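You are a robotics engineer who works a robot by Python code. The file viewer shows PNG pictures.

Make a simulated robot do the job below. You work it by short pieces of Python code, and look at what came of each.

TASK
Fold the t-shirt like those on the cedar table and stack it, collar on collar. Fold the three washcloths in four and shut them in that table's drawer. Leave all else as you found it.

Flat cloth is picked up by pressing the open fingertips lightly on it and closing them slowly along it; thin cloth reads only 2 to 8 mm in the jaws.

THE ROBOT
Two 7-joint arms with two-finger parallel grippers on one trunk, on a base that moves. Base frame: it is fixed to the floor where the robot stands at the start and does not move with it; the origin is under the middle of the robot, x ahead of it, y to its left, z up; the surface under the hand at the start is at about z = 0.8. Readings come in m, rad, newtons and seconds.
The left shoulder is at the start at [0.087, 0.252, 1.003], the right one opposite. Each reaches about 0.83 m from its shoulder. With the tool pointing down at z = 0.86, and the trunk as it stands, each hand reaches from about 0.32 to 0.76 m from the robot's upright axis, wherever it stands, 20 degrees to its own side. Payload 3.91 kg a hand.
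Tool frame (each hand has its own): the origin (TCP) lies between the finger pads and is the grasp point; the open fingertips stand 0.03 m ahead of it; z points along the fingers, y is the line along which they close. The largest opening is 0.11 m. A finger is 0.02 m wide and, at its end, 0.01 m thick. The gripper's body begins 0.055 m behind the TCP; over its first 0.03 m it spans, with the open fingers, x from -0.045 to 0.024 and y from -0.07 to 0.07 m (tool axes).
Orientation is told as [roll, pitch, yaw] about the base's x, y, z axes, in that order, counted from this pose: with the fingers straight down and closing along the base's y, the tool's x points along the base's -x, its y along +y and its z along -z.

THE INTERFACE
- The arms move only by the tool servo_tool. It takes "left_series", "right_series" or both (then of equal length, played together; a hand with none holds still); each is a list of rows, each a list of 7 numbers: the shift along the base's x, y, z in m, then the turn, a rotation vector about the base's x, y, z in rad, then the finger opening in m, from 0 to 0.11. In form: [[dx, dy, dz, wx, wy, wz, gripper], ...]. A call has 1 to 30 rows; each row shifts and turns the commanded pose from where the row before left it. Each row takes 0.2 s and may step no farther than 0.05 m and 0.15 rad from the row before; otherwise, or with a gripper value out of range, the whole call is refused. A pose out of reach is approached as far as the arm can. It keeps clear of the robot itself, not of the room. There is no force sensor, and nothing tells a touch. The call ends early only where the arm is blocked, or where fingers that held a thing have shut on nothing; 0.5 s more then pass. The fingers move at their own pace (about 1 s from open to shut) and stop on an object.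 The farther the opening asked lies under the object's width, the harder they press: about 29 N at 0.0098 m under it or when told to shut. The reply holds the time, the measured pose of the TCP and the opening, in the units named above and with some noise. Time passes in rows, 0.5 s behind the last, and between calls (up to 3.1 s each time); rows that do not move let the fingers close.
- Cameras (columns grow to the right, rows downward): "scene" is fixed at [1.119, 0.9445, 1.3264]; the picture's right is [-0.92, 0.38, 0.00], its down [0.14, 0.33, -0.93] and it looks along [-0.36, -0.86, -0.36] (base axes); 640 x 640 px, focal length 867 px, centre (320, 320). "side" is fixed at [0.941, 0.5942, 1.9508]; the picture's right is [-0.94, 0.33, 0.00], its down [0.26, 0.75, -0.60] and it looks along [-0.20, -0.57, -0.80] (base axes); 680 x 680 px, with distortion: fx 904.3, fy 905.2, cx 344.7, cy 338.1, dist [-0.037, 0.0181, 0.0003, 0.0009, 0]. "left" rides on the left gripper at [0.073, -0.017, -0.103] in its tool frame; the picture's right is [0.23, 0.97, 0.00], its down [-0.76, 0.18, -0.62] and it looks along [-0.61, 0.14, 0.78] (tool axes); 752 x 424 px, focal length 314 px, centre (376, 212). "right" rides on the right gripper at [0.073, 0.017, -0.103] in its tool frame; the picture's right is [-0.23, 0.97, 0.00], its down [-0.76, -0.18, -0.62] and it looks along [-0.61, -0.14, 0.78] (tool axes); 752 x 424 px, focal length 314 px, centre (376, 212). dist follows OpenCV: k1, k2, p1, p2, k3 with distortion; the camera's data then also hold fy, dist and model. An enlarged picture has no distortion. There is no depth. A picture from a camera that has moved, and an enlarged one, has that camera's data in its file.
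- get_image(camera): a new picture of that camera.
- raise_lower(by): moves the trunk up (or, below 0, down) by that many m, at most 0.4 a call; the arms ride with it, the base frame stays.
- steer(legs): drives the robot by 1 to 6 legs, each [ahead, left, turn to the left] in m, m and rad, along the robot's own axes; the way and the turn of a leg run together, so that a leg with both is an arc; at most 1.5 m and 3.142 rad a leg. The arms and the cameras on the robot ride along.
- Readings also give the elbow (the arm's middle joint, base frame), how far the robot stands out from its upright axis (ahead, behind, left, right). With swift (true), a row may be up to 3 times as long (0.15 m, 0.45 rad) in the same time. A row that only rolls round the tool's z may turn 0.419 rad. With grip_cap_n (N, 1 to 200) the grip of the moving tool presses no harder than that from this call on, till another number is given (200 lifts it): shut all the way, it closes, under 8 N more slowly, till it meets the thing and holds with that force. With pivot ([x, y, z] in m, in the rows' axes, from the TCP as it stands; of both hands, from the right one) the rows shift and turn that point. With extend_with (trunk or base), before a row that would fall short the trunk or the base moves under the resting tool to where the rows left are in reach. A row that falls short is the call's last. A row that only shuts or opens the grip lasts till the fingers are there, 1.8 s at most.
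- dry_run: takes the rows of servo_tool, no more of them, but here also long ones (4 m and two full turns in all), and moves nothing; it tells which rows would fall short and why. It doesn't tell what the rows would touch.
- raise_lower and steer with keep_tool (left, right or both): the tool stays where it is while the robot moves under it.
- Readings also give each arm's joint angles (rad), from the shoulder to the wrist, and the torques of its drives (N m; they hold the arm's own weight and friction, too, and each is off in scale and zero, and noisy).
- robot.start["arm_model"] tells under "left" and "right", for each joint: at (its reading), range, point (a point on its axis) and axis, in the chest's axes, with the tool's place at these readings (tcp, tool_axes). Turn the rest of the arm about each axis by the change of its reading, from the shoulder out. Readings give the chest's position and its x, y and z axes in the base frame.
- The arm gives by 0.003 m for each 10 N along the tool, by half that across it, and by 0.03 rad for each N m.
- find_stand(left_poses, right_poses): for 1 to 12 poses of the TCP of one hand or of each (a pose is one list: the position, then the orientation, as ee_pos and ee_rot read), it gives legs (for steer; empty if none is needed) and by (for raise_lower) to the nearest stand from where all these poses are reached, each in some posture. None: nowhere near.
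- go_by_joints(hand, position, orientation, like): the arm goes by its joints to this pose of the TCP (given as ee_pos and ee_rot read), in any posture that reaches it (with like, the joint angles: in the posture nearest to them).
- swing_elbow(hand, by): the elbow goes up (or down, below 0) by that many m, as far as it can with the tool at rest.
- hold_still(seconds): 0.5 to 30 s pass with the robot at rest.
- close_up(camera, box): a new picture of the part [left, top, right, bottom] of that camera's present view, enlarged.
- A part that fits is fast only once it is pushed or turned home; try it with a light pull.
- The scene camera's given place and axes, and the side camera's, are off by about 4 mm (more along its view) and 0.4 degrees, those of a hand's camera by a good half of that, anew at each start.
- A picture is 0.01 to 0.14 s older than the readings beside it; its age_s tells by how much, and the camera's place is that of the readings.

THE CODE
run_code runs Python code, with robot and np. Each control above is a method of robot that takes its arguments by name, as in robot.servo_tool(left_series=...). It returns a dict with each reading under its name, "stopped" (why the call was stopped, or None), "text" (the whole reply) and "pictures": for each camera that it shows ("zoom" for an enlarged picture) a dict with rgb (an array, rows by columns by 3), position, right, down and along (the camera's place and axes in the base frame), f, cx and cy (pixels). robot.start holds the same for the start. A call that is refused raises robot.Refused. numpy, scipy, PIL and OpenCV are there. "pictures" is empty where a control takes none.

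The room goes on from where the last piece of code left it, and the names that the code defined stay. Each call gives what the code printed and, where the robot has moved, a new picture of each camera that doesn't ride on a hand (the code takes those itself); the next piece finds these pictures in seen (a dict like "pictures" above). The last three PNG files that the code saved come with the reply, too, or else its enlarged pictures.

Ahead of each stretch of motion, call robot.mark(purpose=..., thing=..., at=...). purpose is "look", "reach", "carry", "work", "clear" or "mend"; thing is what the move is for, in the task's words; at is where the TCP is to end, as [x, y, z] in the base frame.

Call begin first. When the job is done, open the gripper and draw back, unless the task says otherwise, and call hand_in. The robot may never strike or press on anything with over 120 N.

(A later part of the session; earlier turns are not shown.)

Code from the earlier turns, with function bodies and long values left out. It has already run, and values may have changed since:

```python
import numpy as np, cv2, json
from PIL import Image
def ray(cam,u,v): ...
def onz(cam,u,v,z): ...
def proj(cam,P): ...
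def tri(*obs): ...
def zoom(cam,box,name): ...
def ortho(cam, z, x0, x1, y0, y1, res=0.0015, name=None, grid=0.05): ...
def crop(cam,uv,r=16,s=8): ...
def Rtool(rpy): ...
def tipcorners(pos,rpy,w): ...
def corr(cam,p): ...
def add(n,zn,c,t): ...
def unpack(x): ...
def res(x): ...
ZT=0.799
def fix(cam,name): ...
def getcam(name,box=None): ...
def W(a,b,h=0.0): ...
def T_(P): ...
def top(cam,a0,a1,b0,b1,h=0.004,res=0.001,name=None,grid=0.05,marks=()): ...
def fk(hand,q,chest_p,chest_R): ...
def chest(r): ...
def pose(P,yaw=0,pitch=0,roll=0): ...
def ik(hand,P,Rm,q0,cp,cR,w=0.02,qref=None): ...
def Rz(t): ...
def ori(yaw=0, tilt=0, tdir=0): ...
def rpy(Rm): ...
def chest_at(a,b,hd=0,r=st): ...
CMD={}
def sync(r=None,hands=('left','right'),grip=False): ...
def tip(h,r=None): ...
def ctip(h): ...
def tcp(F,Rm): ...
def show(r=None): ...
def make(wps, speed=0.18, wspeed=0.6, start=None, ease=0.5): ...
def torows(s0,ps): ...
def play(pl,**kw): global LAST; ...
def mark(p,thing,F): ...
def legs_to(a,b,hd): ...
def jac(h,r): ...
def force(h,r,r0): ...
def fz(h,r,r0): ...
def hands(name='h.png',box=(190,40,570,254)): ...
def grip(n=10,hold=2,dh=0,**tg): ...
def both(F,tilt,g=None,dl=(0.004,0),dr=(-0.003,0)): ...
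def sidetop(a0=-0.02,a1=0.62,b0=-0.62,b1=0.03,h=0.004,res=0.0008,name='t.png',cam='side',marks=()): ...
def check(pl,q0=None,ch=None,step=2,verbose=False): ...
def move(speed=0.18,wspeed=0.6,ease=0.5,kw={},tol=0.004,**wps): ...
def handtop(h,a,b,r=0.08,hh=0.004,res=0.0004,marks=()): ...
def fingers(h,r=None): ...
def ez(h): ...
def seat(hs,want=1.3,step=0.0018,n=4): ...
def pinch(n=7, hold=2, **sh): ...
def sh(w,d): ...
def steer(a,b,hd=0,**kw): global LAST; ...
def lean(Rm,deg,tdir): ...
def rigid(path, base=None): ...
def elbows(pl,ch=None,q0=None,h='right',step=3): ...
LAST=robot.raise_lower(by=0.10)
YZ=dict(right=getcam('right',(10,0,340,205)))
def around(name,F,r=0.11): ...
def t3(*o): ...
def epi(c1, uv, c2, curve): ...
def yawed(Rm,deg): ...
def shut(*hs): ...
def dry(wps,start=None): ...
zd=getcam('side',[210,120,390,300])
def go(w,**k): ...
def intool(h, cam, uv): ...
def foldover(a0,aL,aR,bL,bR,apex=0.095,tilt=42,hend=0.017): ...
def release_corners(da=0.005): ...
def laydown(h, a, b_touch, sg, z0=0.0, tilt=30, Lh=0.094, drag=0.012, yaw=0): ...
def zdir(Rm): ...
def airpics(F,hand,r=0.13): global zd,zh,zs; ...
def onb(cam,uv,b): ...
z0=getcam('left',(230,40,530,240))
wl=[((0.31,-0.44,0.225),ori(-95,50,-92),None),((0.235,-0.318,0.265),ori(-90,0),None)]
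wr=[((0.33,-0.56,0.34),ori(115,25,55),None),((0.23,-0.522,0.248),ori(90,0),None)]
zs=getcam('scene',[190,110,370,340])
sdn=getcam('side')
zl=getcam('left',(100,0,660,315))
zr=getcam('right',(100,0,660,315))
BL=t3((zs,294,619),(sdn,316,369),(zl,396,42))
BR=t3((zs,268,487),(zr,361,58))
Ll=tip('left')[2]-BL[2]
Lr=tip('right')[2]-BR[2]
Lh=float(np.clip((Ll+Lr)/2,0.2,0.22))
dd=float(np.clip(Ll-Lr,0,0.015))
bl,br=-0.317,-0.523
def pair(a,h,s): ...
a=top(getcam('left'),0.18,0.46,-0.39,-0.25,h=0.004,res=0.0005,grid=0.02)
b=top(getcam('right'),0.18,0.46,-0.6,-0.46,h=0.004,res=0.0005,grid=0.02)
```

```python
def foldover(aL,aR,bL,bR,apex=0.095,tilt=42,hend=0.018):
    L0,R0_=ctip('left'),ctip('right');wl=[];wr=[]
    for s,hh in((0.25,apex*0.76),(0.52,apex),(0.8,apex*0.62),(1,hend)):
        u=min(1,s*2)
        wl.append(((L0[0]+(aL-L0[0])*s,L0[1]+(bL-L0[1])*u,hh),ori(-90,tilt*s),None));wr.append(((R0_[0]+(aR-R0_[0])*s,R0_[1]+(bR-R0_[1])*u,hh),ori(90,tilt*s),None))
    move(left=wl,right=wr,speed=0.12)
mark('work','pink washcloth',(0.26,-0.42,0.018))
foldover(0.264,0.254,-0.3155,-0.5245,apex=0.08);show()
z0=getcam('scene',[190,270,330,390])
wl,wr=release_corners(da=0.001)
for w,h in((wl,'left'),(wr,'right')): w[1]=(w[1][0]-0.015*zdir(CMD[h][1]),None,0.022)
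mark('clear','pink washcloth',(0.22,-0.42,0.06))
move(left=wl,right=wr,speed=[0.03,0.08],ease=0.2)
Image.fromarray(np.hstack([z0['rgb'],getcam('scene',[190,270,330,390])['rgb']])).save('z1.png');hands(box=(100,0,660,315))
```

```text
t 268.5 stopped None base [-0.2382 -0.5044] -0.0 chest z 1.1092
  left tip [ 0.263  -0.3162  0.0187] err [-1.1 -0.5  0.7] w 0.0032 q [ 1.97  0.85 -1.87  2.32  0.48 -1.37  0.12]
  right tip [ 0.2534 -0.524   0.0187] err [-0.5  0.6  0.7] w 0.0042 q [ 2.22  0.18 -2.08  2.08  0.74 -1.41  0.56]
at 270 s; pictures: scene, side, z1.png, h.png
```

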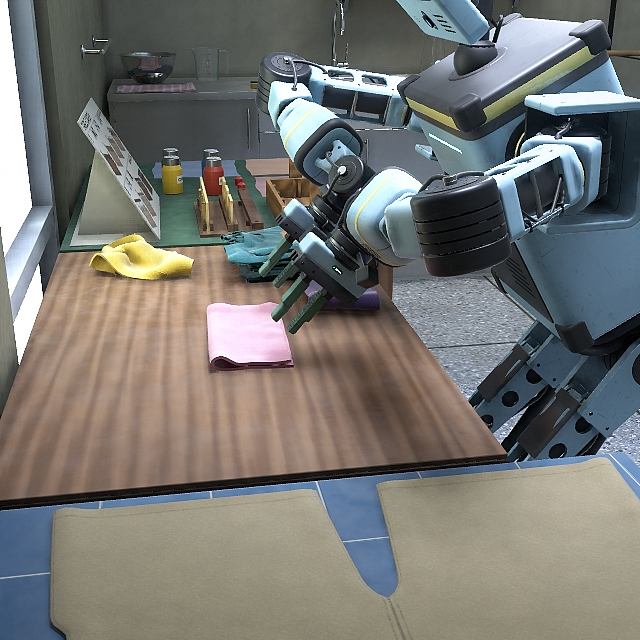

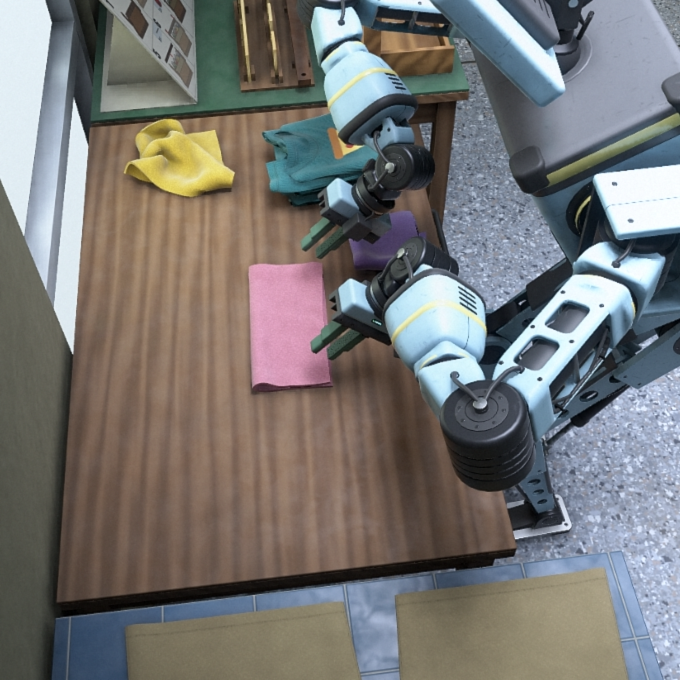

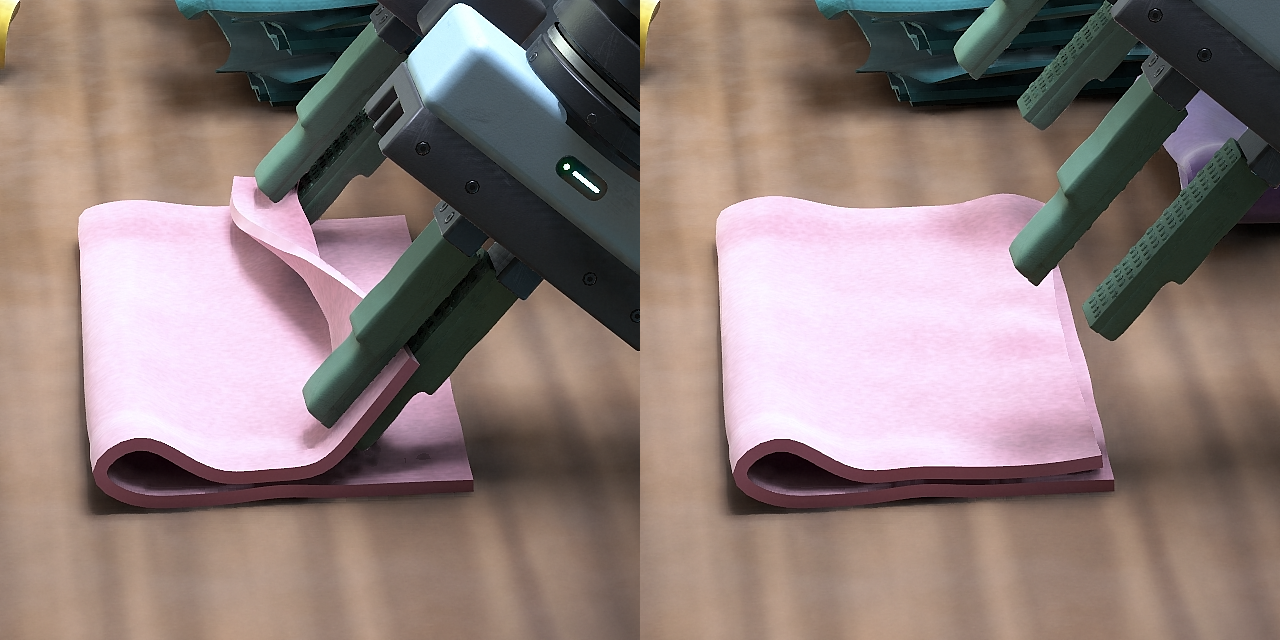

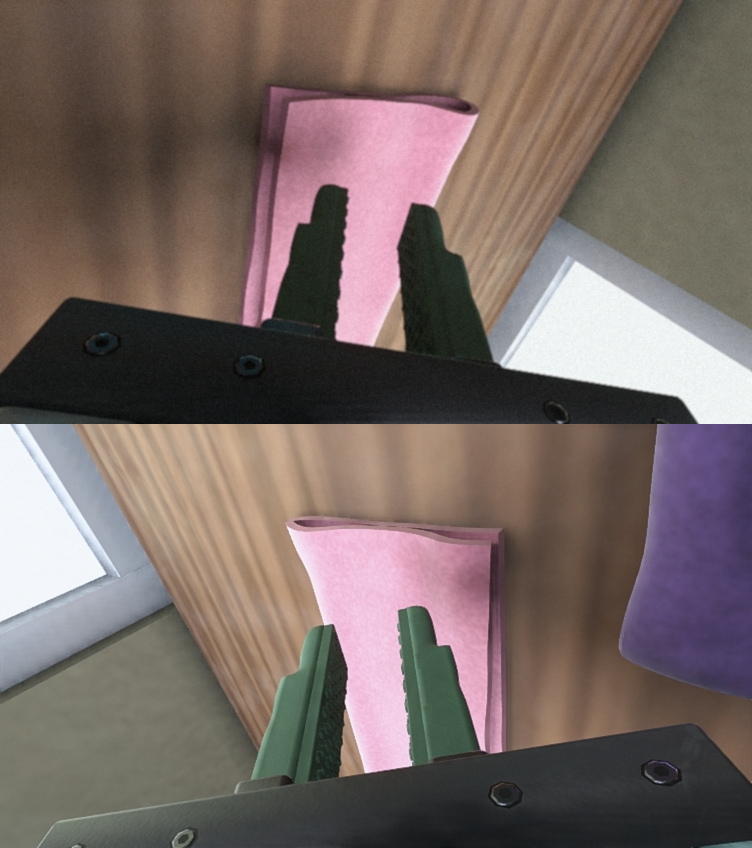

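```python
wr=[((0.23,-0.56,0.11),ori(88,22),0.035),((0.28,-0.72,0.16),ori(80,5),0.05)]
wl=[((0.235,-0.33,0.09),ori(-60,22),0.04),((0.282,-0.417,0.07),ori(0,0),0.062)]
test=[((0.282,-0.419,0.004),None,None),((0.25,-0.43,0.135),None,0),((0.11,-0.475,0.105),ori(0,6,-90),None),((0.11,-0.37,0.024),ori(0,30,-90),None),((0.11,-0.345,0.07),None,None)]
if dry(dict(left=wl+test,right=wr+[wr[-1]]*5)):
    mark('reach','pink washcloth',(0.282,-0.419,0.005))
    move(left=wl,right=wr,wspeed=0.7);show()
    top(getcam('left'),0.18,0.38,-0.58,-0.26,h=0.007,res=0.0005,grid=0.02,name='h.png')
```

```text
every row is in reach
t 273.4 stopped None base [-0.2382 -0.5044] -0.0 chest z 1.1098
  left tip [ 0.2813 -0.4174  0.0711] err [-0.7 -0.2  1.1] w 0.0599 q [ 2.    0.43 -1.48  1.65  1.5  -1.63  1.22]
  right tip [ 0.2803 -0.7197  0.1609] err [0.2 0.1 0.9] w 0.049 q [ 2.42  0.78 -1.76  1.84  1.73 -1.5  -0.36]
at 273 s; pictures: scene, side, h.png
```

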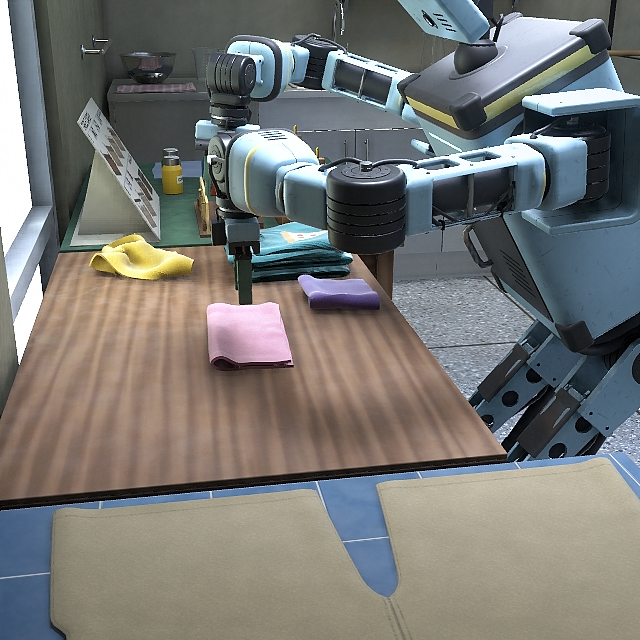

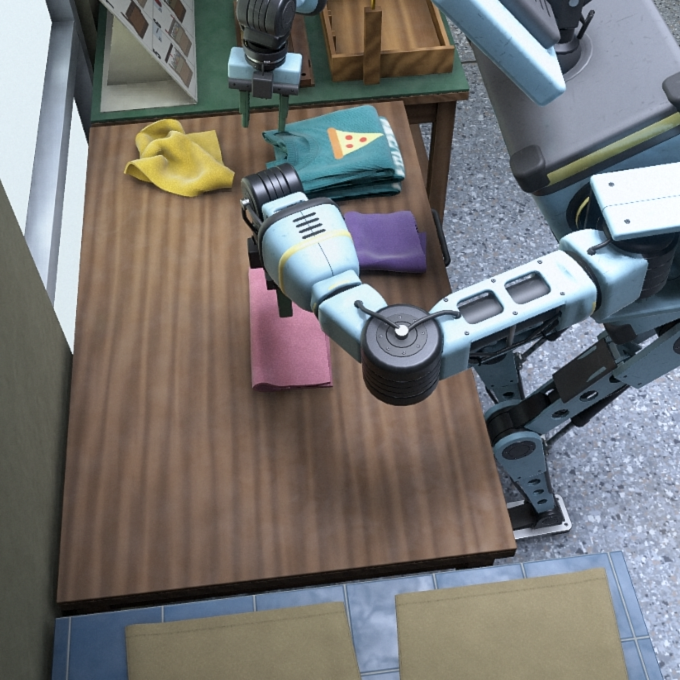

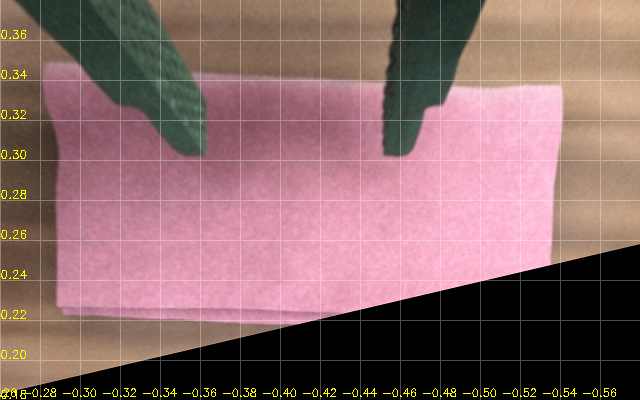

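```python
mark('reach','pink washcloth',(0.287,-0.414,0.005))
move(left=[((0.287,-0.414,0.022),ori(-2),0.062),((0.287,-0.414,0.005),None,None)],speed=[0.1,0.03])
if seat(['left'],want=1.8,step=0.0015):
    pinch(n=10,left=(0,-0.015));show()
    if LAST['left_width']>0.007:
        mark('work','pink washcloth',(0.105,-0.365,0.024))
        move(left=[((0.287,-0.431,0.05),None,None),((0.24,-0.45,0.13),ori(0),None),((0.125,-0.468,0.13),None,None)],speed=0.14)
        z0=getcam('left',(100,0,660,315))
        laydown('left',0.105,-0.47,1);show()
        Image.fromarray(np.vstack([z0['rgb'],getcam('left',(100,0,660,315))['rgb']])).save('h.png')
```

```text
press mm {'left': np.float64(3.0)} {'left': np.float64(0.008)}
t 277.8 stopped None base [-0.2382 -0.5044] -0.0 chest z 1.1088
  left tip [ 0.2867 -0.4289  0.0082] err [-0.3  0.3  3.2] w 0.0101 q [ 1.92  0.39 -1.55  1.59  1.4  -1.53  1.17]
  right tip [ 0.2797 -0.7201  0.1611] err [-0.5 -0.   1.1] w 0.049 q [ 2.42  0.78 -1.76  1.84  1.73 -1.5  -0.36]
t 283.5 stopped None base [-0.2382 -0.5044] -0.0 chest z 1.1096
  left tip [ 0.1039 -0.3636  0.0251] err [-0.9  0.5  1.1] w 0.0086 q [ 1.62  1.11 -1.39  2.42  1.42 -1.06  1.25]
  right tip [ 0.28   -0.7203  0.1609] err [-0.2 -0.3  0.9] w 0.049 q [ 2.42  0.78 -1.76  1.84  1.73 -1.5  -0.36]
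at 284 s; pictures: scene, side, h.png
```

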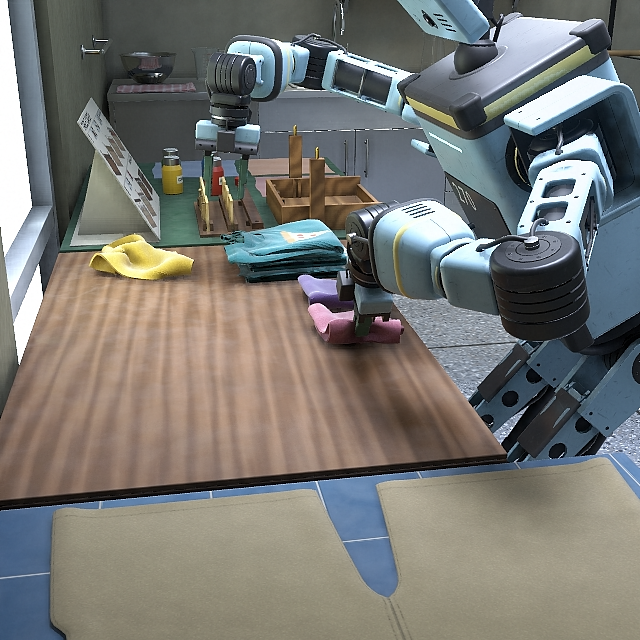

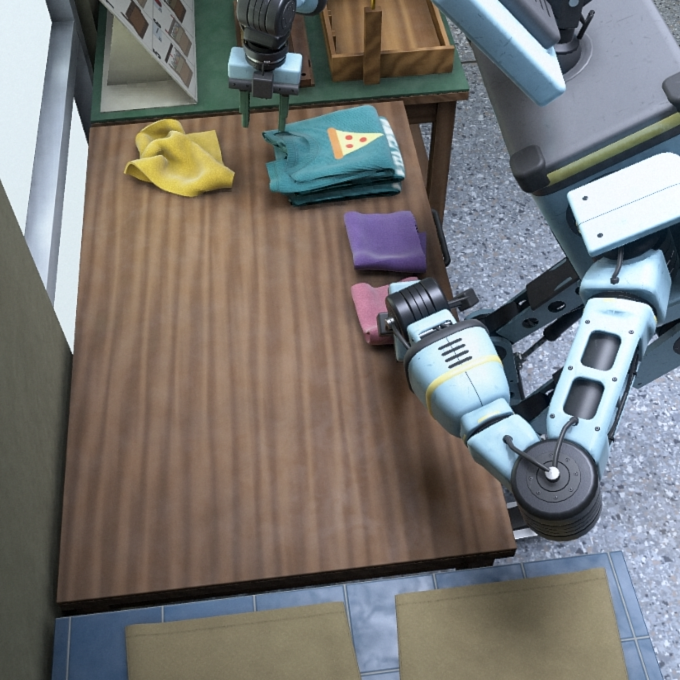

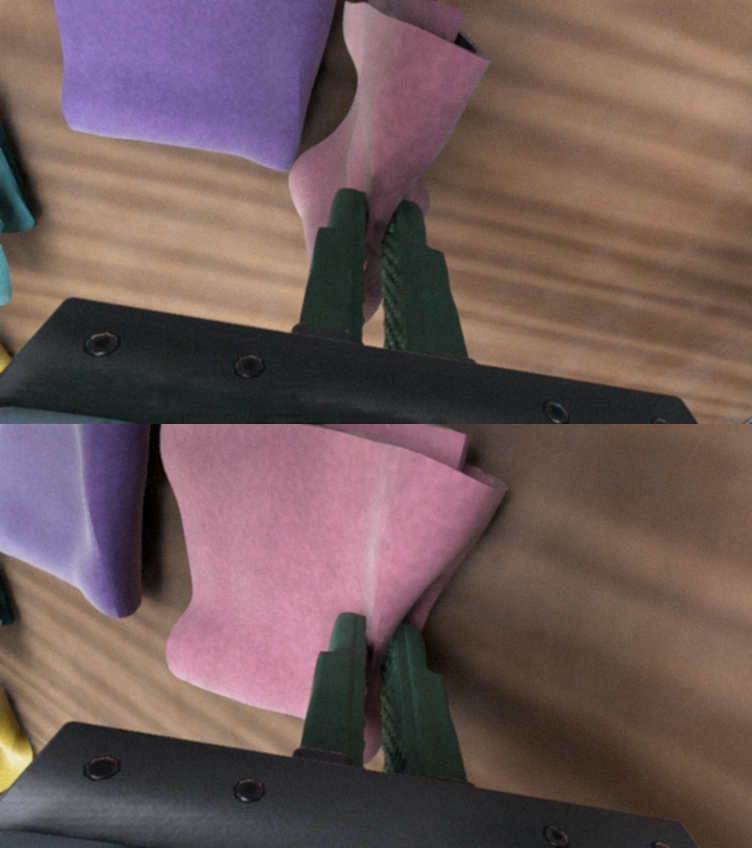

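```python
F=ctip('left');z=zdir(CMD['left'][1])
mark('clear','pink washcloth',F-0.05*z)
move(left=[(F+[0,0,0.006],None,0.03),(F+[0,0,0.006]-0.045*z,None,0.035)],speed=[0.03,0.08],ease=0.2)
zy=YZ['right'];Y1=T_(onz(zy,393,28,ZT+0.005));ea=T_(onz(zy,470,150,ZT+0.005))-Y1;eb=T_(onz(zy,310,65,ZT+0.005))-Y1
ea/=np.linalg.norm(ea);eb/=np.linalg.norm(eb);print(Y1,ea,eb)
az=np.degrees(np.arctan2(-ea[0],ea[1]));G=Y1+0.023*ea+0.016*eb;print(az,G)
wr=[((0.33,-0.81,0.145),ori(42,3),0.04),((G[0]-0.005,G[1],0.075),ori(az,5,az),0.036)]
wl=[((0.2,-0.33,0.135),ori(-40,35,-90),0.04),((0.31,-0.33,0.18),ori(-75,45,-90),0.045)]
pl=make(dict(right=wr+[((G[0],G[1],0.002),None,None)]));print(T_(LAST['right_elbow']),elbows(pl))
mark('reach','yellow washcloth',(G[0],G[1],0.004))
if elbows(pl)[:,2].min()>0.265:
    move(left=wl,right=wr,wspeed=0.65);show();print(T_(LAST['right_elbow']))
    zr=getcam('right');Image.fromarray(zr['rgb']).save('h.png');top(zr,0.33,0.47,-0.96,-0.80,h=0.005,res=0.0003,grid=0.02,name='t.png',marks=[Y1,G])
```

```text
[ 0.3695 -0.9107  0.005 ] [-0.1284  0.9917  0.    ] [0.9958 0.0916 0.    ]
7.37433074715918 [ 0.3825 -0.8864  0.005 ]
[ 0.0764 -0.9693  0.379 ] [[ 0.0771 -0.9697  0.3766]
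 [ 0.0692 -0.9805  0.3697]
 [ 0.0656 -0.9868  0.3607]
 [ 0.0635 -0.9924  0.3449]
 [ 0.07   -0.9893  0.3205]
 [ 0.0778 -0.9818  0.292 ]
 [ 0.0775 -0.982   0.2907]]
t 288.3 stopped None base [-0.2382 -0.5044] -0.0 chest z 1.1086
  left tip [ 0.3094 -0.3304  0.181 ] err [-0.8 -0.4  1.1] w 0.046 q [ 1.83  0.88 -1.08  1.63  2.01 -1.35 -0.6 ]
  right tip [ 0.3773 -0.8863  0.0755] err [-0.1  0.2  0.5] w 0.037 q [ 2.28  0.86 -1.9   1.32  1.71 -1.34  0.31]
[ 0.0694 -0.9883  0.3352]
at 288 s; pictures: scene, side, h.png, t.png
```

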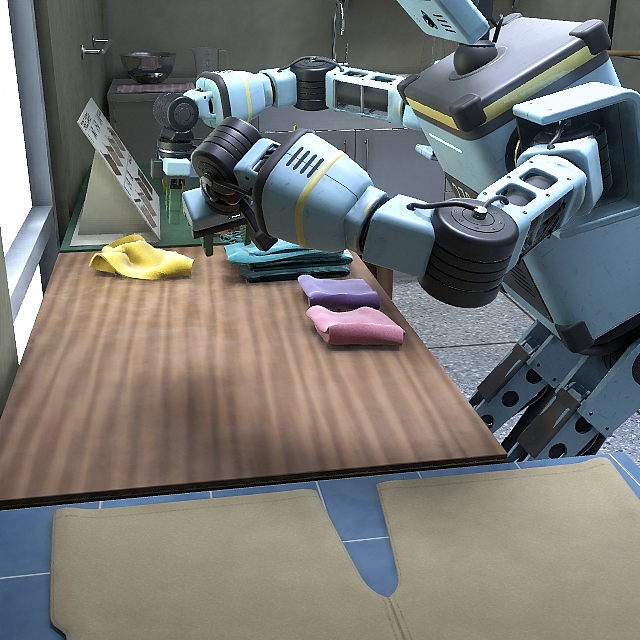

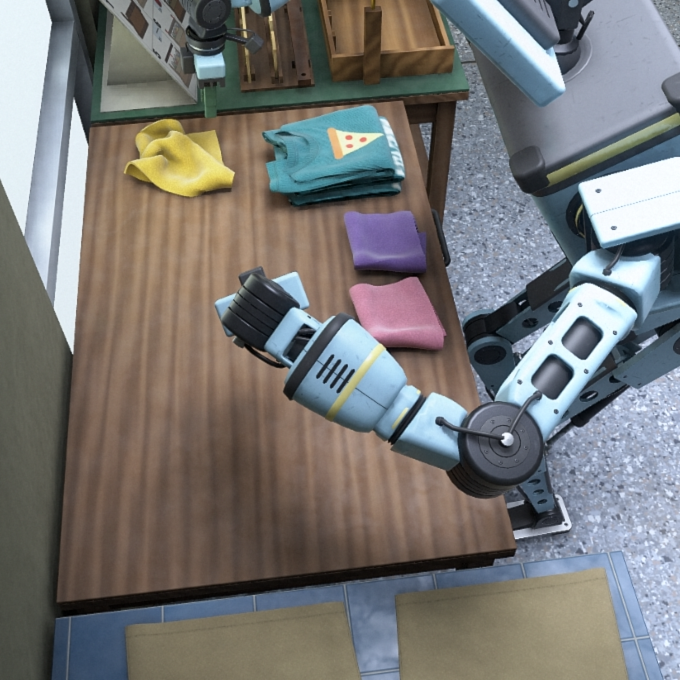

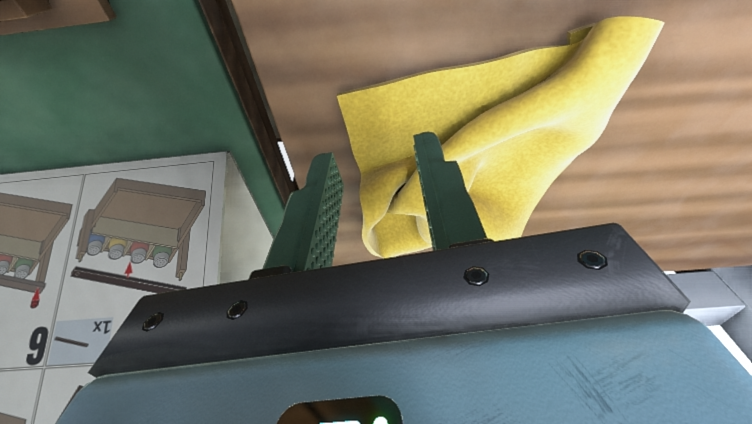

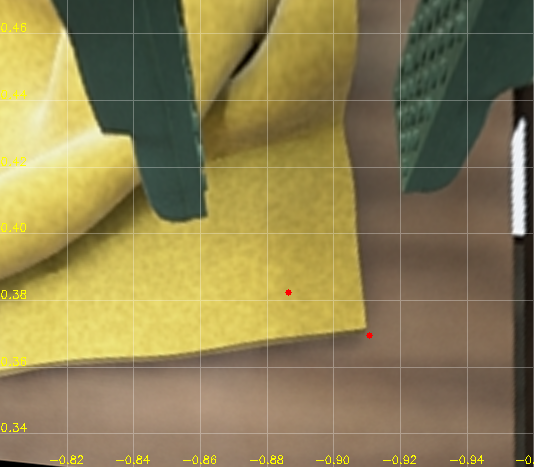

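```python
G=np.array([0.3855,-0.885,0])
move(right=[(G+[-0.001,0,0.018],None,0.036),(G+[0,0,0.0012],None,None)],speed=[0.1,0.03]);print(T_(LAST['right_elbow']))
if seat(['right'],want=1.3,step=0.0015):
    pinch(n=7,right=(ea[0]*0.012,ea[1]*0.012));show()
    z0=getcam('right',(200,40,560,243))
    if 0.003<LAST['right_width']<0.007:
        wr=[((0.388,-0.865,0.08),ori(12,6,10),None),((0.42,-0.80,0.26),ori(42,20,20),None),((0.41,-0.68,0.38),ori(75,32,30),None),((0.37,-0.575,0.385),ori(105,35,40),None)]
        wl=[((0.312,-0.332,0.181),ori(-77,48,-90),None),((0.325,-0.34,0.183),ori(-82,58,-90),None),((0.34,-0.35,0.187),ori(-86,70,-90),None),((0.355,-0.37,0.19),ori(-90,84,-90),0.045)]
        mark('work','yellow washcloth',wr[-1][0])
        move(left=wl,right=wr,speed=0.15);robot.hold_still(seconds=0.5);show()
        airpics((0.37,-0.55,0.22),'left',0.18)
    Image.fromarray(z0['rgb']).save('p.png')
```

```text
[ 0.0833 -0.9771  0.304 ]
  press mm {'right': np.float64(1.8)} {'right': np.float64(0.003)}
t 292.6 stopped None base [-0.2382 -0.5044] -0.0 chest z 1.1084
  left tip [ 0.309  -0.3303  0.181 ] err [-1.2 -0.2  1.1] w 0.046 q [ 1.83  0.88 -1.08  1.63  2.   -1.35 -0.6 ]
  right tip [ 0.3848 -0.8732  0.0035] err [ 0.7 -0.3  2.3] w 0.004 q [ 2.15  0.8  -1.92  1.26  1.68 -1.2   0.32]
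t 297.5 stopped None base [-0.2382 -0.5044] -0.0 chest z 1.1082
  left tip [ 0.354  -0.3703  0.1912] err [-1.2 -0.   1.2] w 0.046 q [ 1.48  0.7  -0.78  1.36  2.4  -1.19 -1.29]
  right tip [ 0.3699 -0.5745  0.3861] err [0.  0.5 1.1] w 0.004 q [ 2.6   0.48 -1.52  1.42  1.8  -1.33 -0.82]
at 298 s; pictures: scene, side, z1.png, h.png, p.png
```

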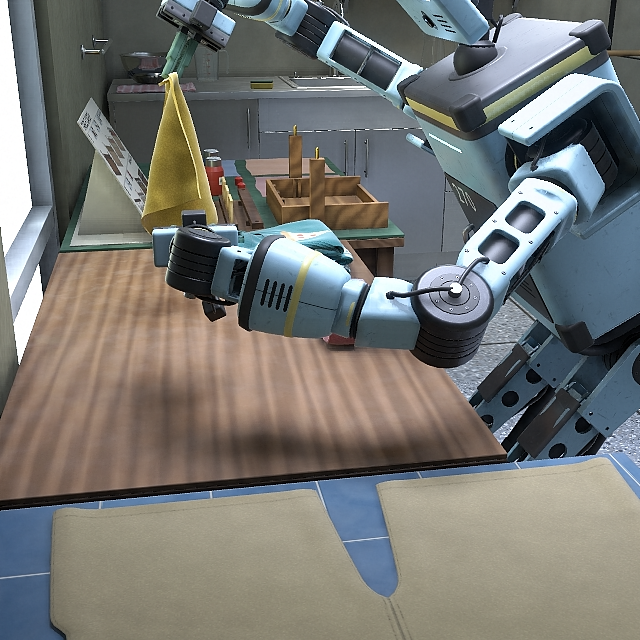

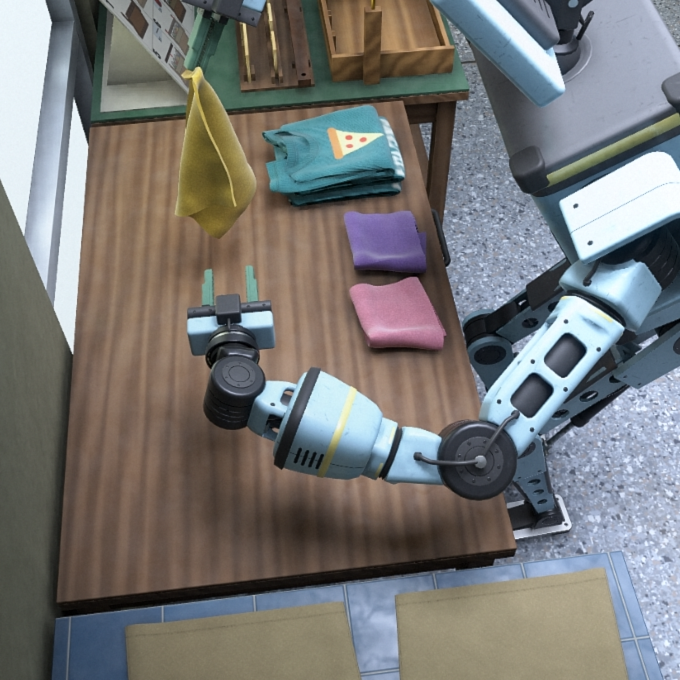

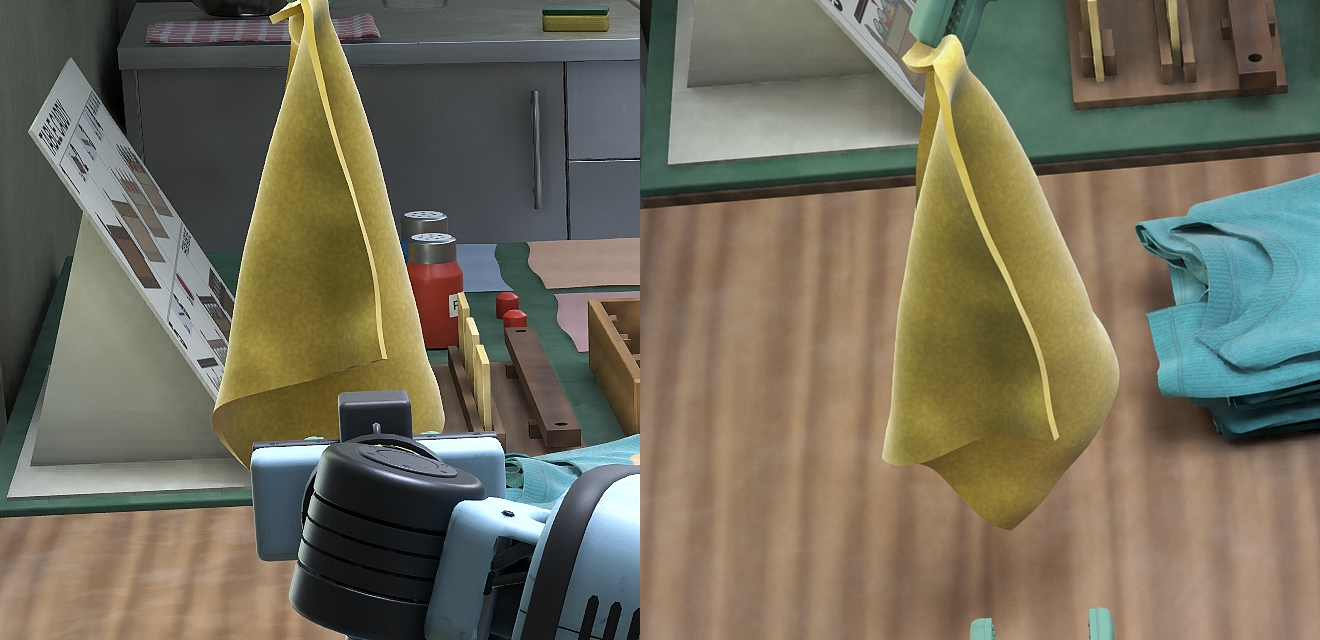

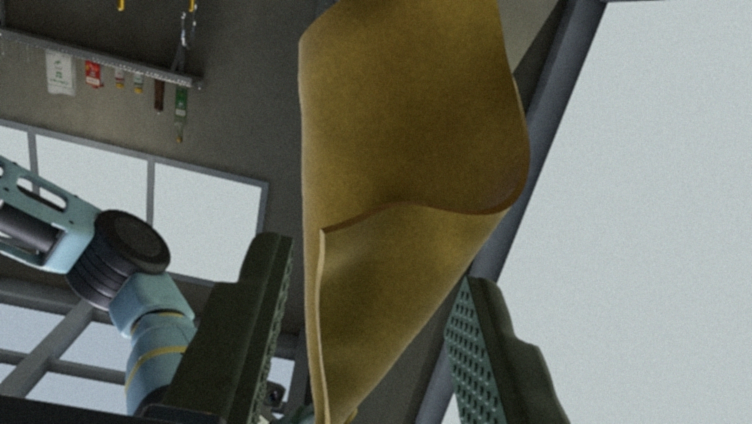

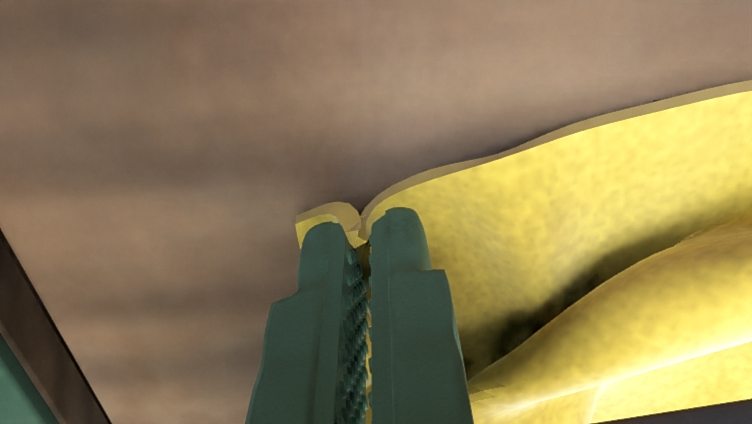

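```python
import inspect
show()
print(t3((zs,385,359),(zd,416,439),(zh,324,232)))
print(t3((zs,214,410),(zd,243,458),(zh,525,185)))
```

```text
t 297.5 stopped None base [-0.2382 -0.5044] -0.0 chest z 1.1082
  left tip [ 0.354  -0.3703  0.1912] err [-1.2 -0.   1.2] w 0.046 q [ 1.48  0.7  -0.78  1.36  2.4  -1.19 -1.29]
  right tip [ 0.3699 -0.5745  0.3861] err [0.  0.5 1.1] w 0.004 q [ 2.6   0.48 -1.52  1.42  1.8  -1.33 -0.82]
[ 0.3394 -0.4797  0.2146] [0.0004, 0.003, 0.0034]
[ 0.3394 -0.4797  0.2146]
[ 0.4315 -0.51    0.1816] [0.0021, 0.0033, 0.0051]
[ 0.4315 -0.51    0.1816]
at 298 s; pictures: none, as the robot has not moved
```

```python
airpics((0.37,-0.53,0.24),'left',0.17)
hands(box=(0,0,752,424))
```

```text
at 302 s; pictures: z1.png, h.png
```

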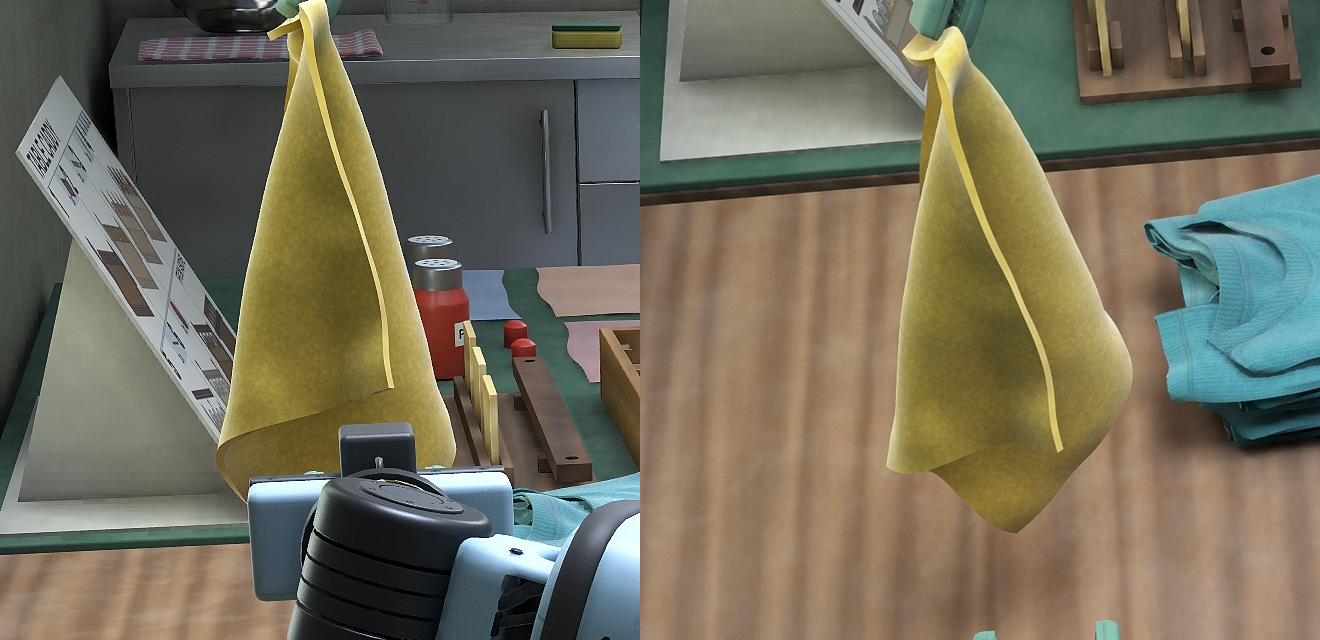

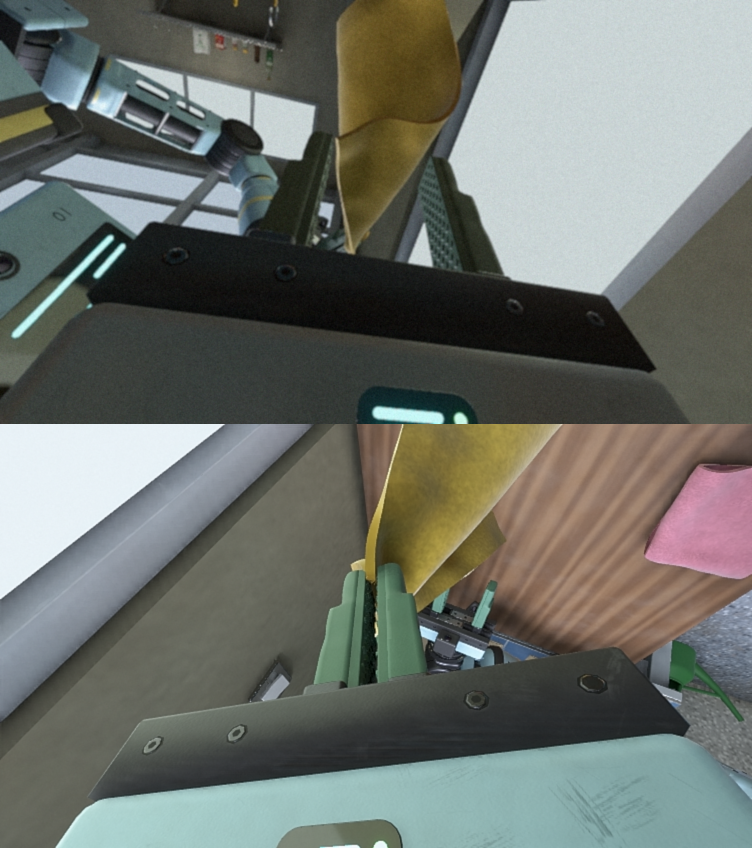

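```python
def curve(camA,ptsA,camB,ptsB):
    ptsB=np.array(ptsB,float)
    dense=np.vstack([np.linspace(ptsB[i],ptsB[i+1],20) for i in range(len(ptsB)-1)])
    out=[]
    for u,v in ptsA:
        oA=np.array(camA['position']); dA=ray(camA,u,v)
        if isinstance(dA,tuple): oA,dA=dA
        dA=dA/np.linalg.norm(dA)
        best=None
        for p in dense:
            oB=np.array(camB['position']); dB=ray(camB,*p)
            if isinstance(dB,tuple): oB,dB=dB
            dB=dB/np.linalg.norm(dB)
            A=np.array([dA,-dB]).T
            s=np.linalg.lstsq(A,oB-oA,rcond=None)[0]
            e=np.linalg.norm(oA+s[0]*dA-oB-s[1]*dB)
            if best is None or e<best[0]: best=(e,(oA+s[0]*dA+oB+s[1]*dB)/2,p)
        out.append(T_(best[1])); print((u,v),np.round(T_(best[1]),4),round(best[0],4),best[2].round())
    return out
curve(zs,[(393,387),(370,392),(350,398),(325,405),(300,412),(260,425)],zd,[(423,452),(390,445),(360,446),(320,457),(290,470),(250,467)])
curve(zs,[(393,387),(386,340),(382,295),(365,230),(340,160)],zd,[(423,452),(412,400),(400,345),(375,285),(345,215),(320,150),(302,90)])
from PIL import Image
Image.fromarray(zh['rgb']).save('zh.png')
```

```text
(393, 387) [ 0.3367 -0.4722  0.2178] 0.0001 [421. 452.]
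(370, 392) [ 0.3479 -0.4813  0.2136] 0.0002 [399. 447.]
(350, 398) [ 0.3578 -0.488   0.2093] 0.0003 [379. 445.]
(325, 405) [ 0.3705 -0.4922  0.2052] 0.0002 [354. 448.]
(300, 412) [ 0.3833 -0.4921  0.2021] 0.0001 [328. 455.]
(260, 425) [ 0.4038 -0.4894  0.1968] 0.0003 [288. 470.]
(393, 387) [ 0.3364 -0.4768  0.2168] 0.0001 [422. 447.]
(386, 340) [ 0.3385 -0.4867  0.2387] 0.0001 [412. 400.]
(382, 295) [ 0.3395 -0.484   0.262 ] 0.0001 [405. 368.]
(365, 230) [ 0.346  -0.4958  0.2925] 0.0001 [383. 304.]
(340, 160) [ 0.3562 -0.5116  0.325 ] 0.0002 [351. 230.]
at 302 s; pictures: zh.png
```

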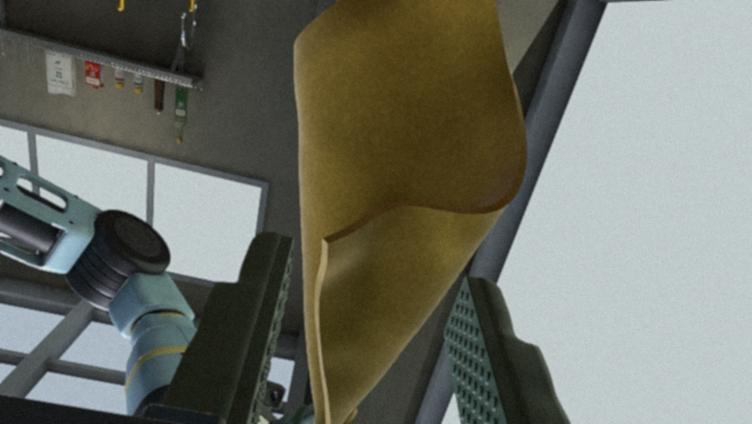

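```python
RL=ori(-38,84,-38)
dv=np.array([np.cos(np.radians(-38)),np.sin(np.radians(-38)),0])
G=np.array([0.360,-0.4895,0.228])
pre=G-0.055*dv
w=dict(left=[(tuple(pre),RL,0.045)])
ok=dry(dict(left=[(tuple(pre),RL,0.045),(tuple(G),RL,0.045)]))
print(ok)
if ok:
    mark('reach','yellow washcloth corner',tuple(G))
    move(**w,speed=0.12)
    show()
    airpics((0.35,-0.49,0.23),'left',0.11)
    Image.fromarray(zh['rgb']).save('zh.png')
```

```text
every row is in reach
True
!! clock: 308.0
left_ee_pos: [0.7541, -0.2898, 1.0274]
left_ee_rot: [0.049, -1.459, -1.03]
left_width: 0.046
left_joint angles: [1.119, 0.578, -0.578, 2.236, 0.614, -0.812, 0.328]
left_joint torques: [15.46, 2.13, 8.07, 4.45, -0.11, 0.74, 0.01]
left_elbow: [0.5521, 0.1042, 0.8751]
right_ee_pos: [0.7767, -0.4603, 1.2094]
right_ee_rot: [-0.566, -0.248, 1.686]
right_width: 0.004
right_joint angles: [2.599, 0.485, -1.517, 1.421, 1.805, -1.33, -0.822]
right_joint torques: [17.39, 0.02, 7.64, -2.64, -0.04, 0.62, -0.05]
right_elbow: [0.462, -0.697, 1.25]
left joints allow a turn about the tool's z of: [5.585, -2.443]
trunk travel left (down, up): [-0.363, 0.151]
robot x, y, heading: [0.213, -0.2521, -0.218]
stands out: [0.63, 0.3, 0.49, 0.45]
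chest position: [0.2657, -0.2629, 1.1086]
chest axes: [[0.8465, -0.189, -0.4977], [0.2179, 0.976, 0.0], [0.4857, -0.1085, 0.8674]]
stopped in row 11 (left hand): the arm was blocked; the commanded pose is now the measured one
Traceback (most recent call last):
  File "code99", line 10, in <module>
    move(**w,speed=0.12)
    ~~~~^^^^^^^^^^^^^^^^
  File "code22", line 18, in move
    return play(pl,**kw)
  File "code12", line 68, in play
    print('!!',r['text'][:1500]);sync(hands=list(pl));raise RuntimeError('move fell short')
                                                      ^^^^^^^^^^^^^^^^^^^^^^^^^^^^^^^^^^^^^
RuntimeError: move fell short
at 308 s; pictures: scene, side
```

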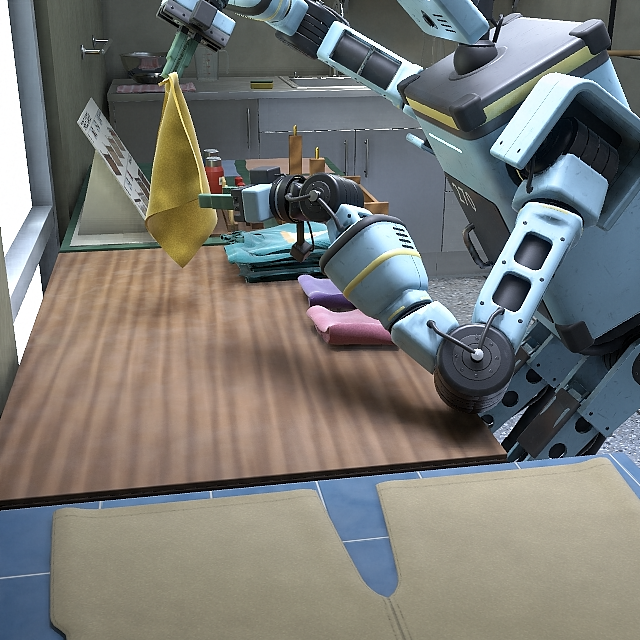

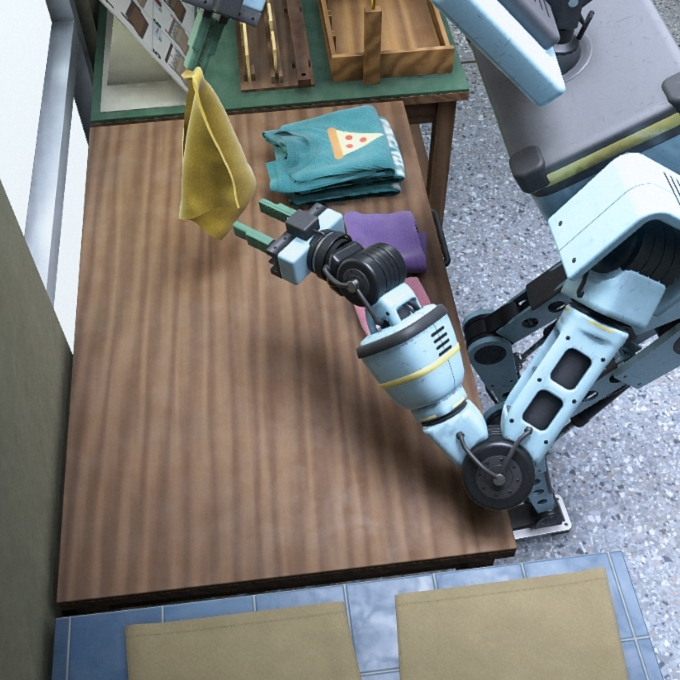

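```python
show()
print(T_(LAST['left_elbow']))
E=T_(LAST['left_elbow'])
airpics(tuple(E),'left',0.15)
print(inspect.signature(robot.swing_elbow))
```

```text
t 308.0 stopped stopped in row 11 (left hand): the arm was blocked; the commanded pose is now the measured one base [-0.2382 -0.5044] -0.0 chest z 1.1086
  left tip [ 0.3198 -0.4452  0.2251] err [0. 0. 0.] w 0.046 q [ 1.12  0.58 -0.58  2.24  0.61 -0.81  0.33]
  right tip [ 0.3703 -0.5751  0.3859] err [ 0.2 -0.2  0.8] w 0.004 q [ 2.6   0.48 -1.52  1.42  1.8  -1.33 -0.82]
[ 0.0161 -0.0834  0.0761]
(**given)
at 309 s; pictures: z1.png, h.png
```

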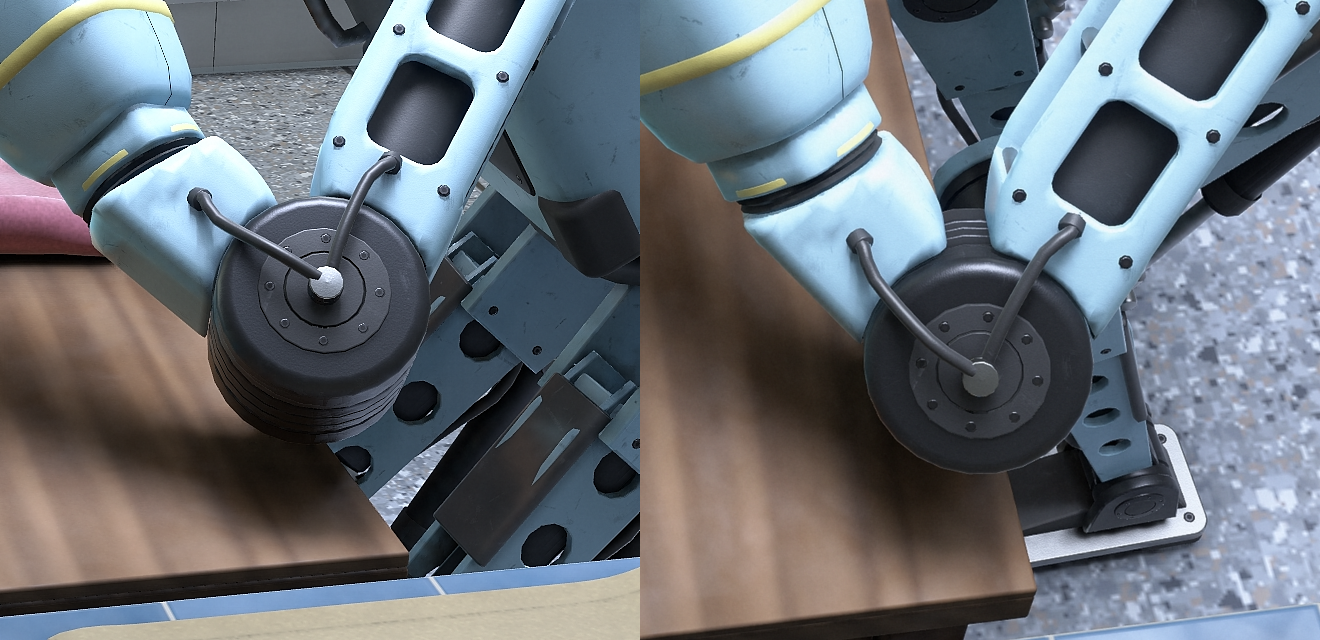

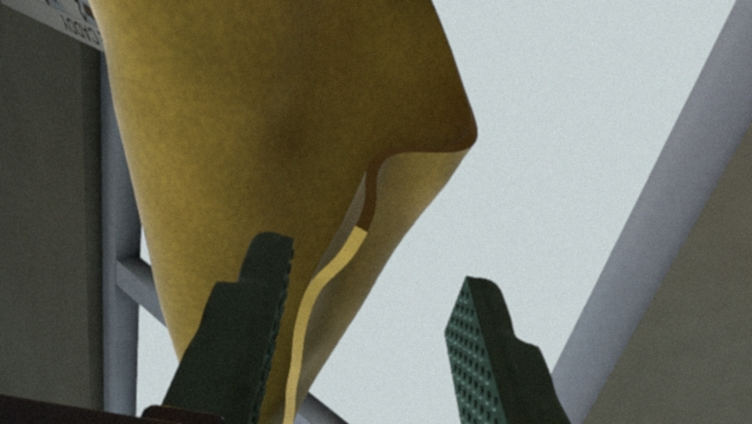

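```python
mark('mend','left elbow clear of the table',tuple(tip('left')))
r=robot.swing_elbow(hand='left',by=0.13)
LAST=r;sync();show()
print(T_(LAST['left_elbow']))
airpics((0.35,-0.49,0.23),'left',0.11)
```

```text
t 310.6 stopped None base [-0.2382 -0.5044] -0.0 chest z 1.1086
  left tip [ 0.3196 -0.4454  0.2253] err [0. 0. 0.] w 0.046 q [ 1.63  0.89 -1.22  2.23  0.23 -0.57  1.09]
  right tip [ 0.3702 -0.5749  0.3858] err [0. 0. 0.] w 0.004 q [ 2.6   0.48 -1.52  1.42  1.8  -1.33 -0.82]
[ 0.0458 -0.0105  0.2072]
at 311 s; pictures: scene, side, z1.png, h.png
```

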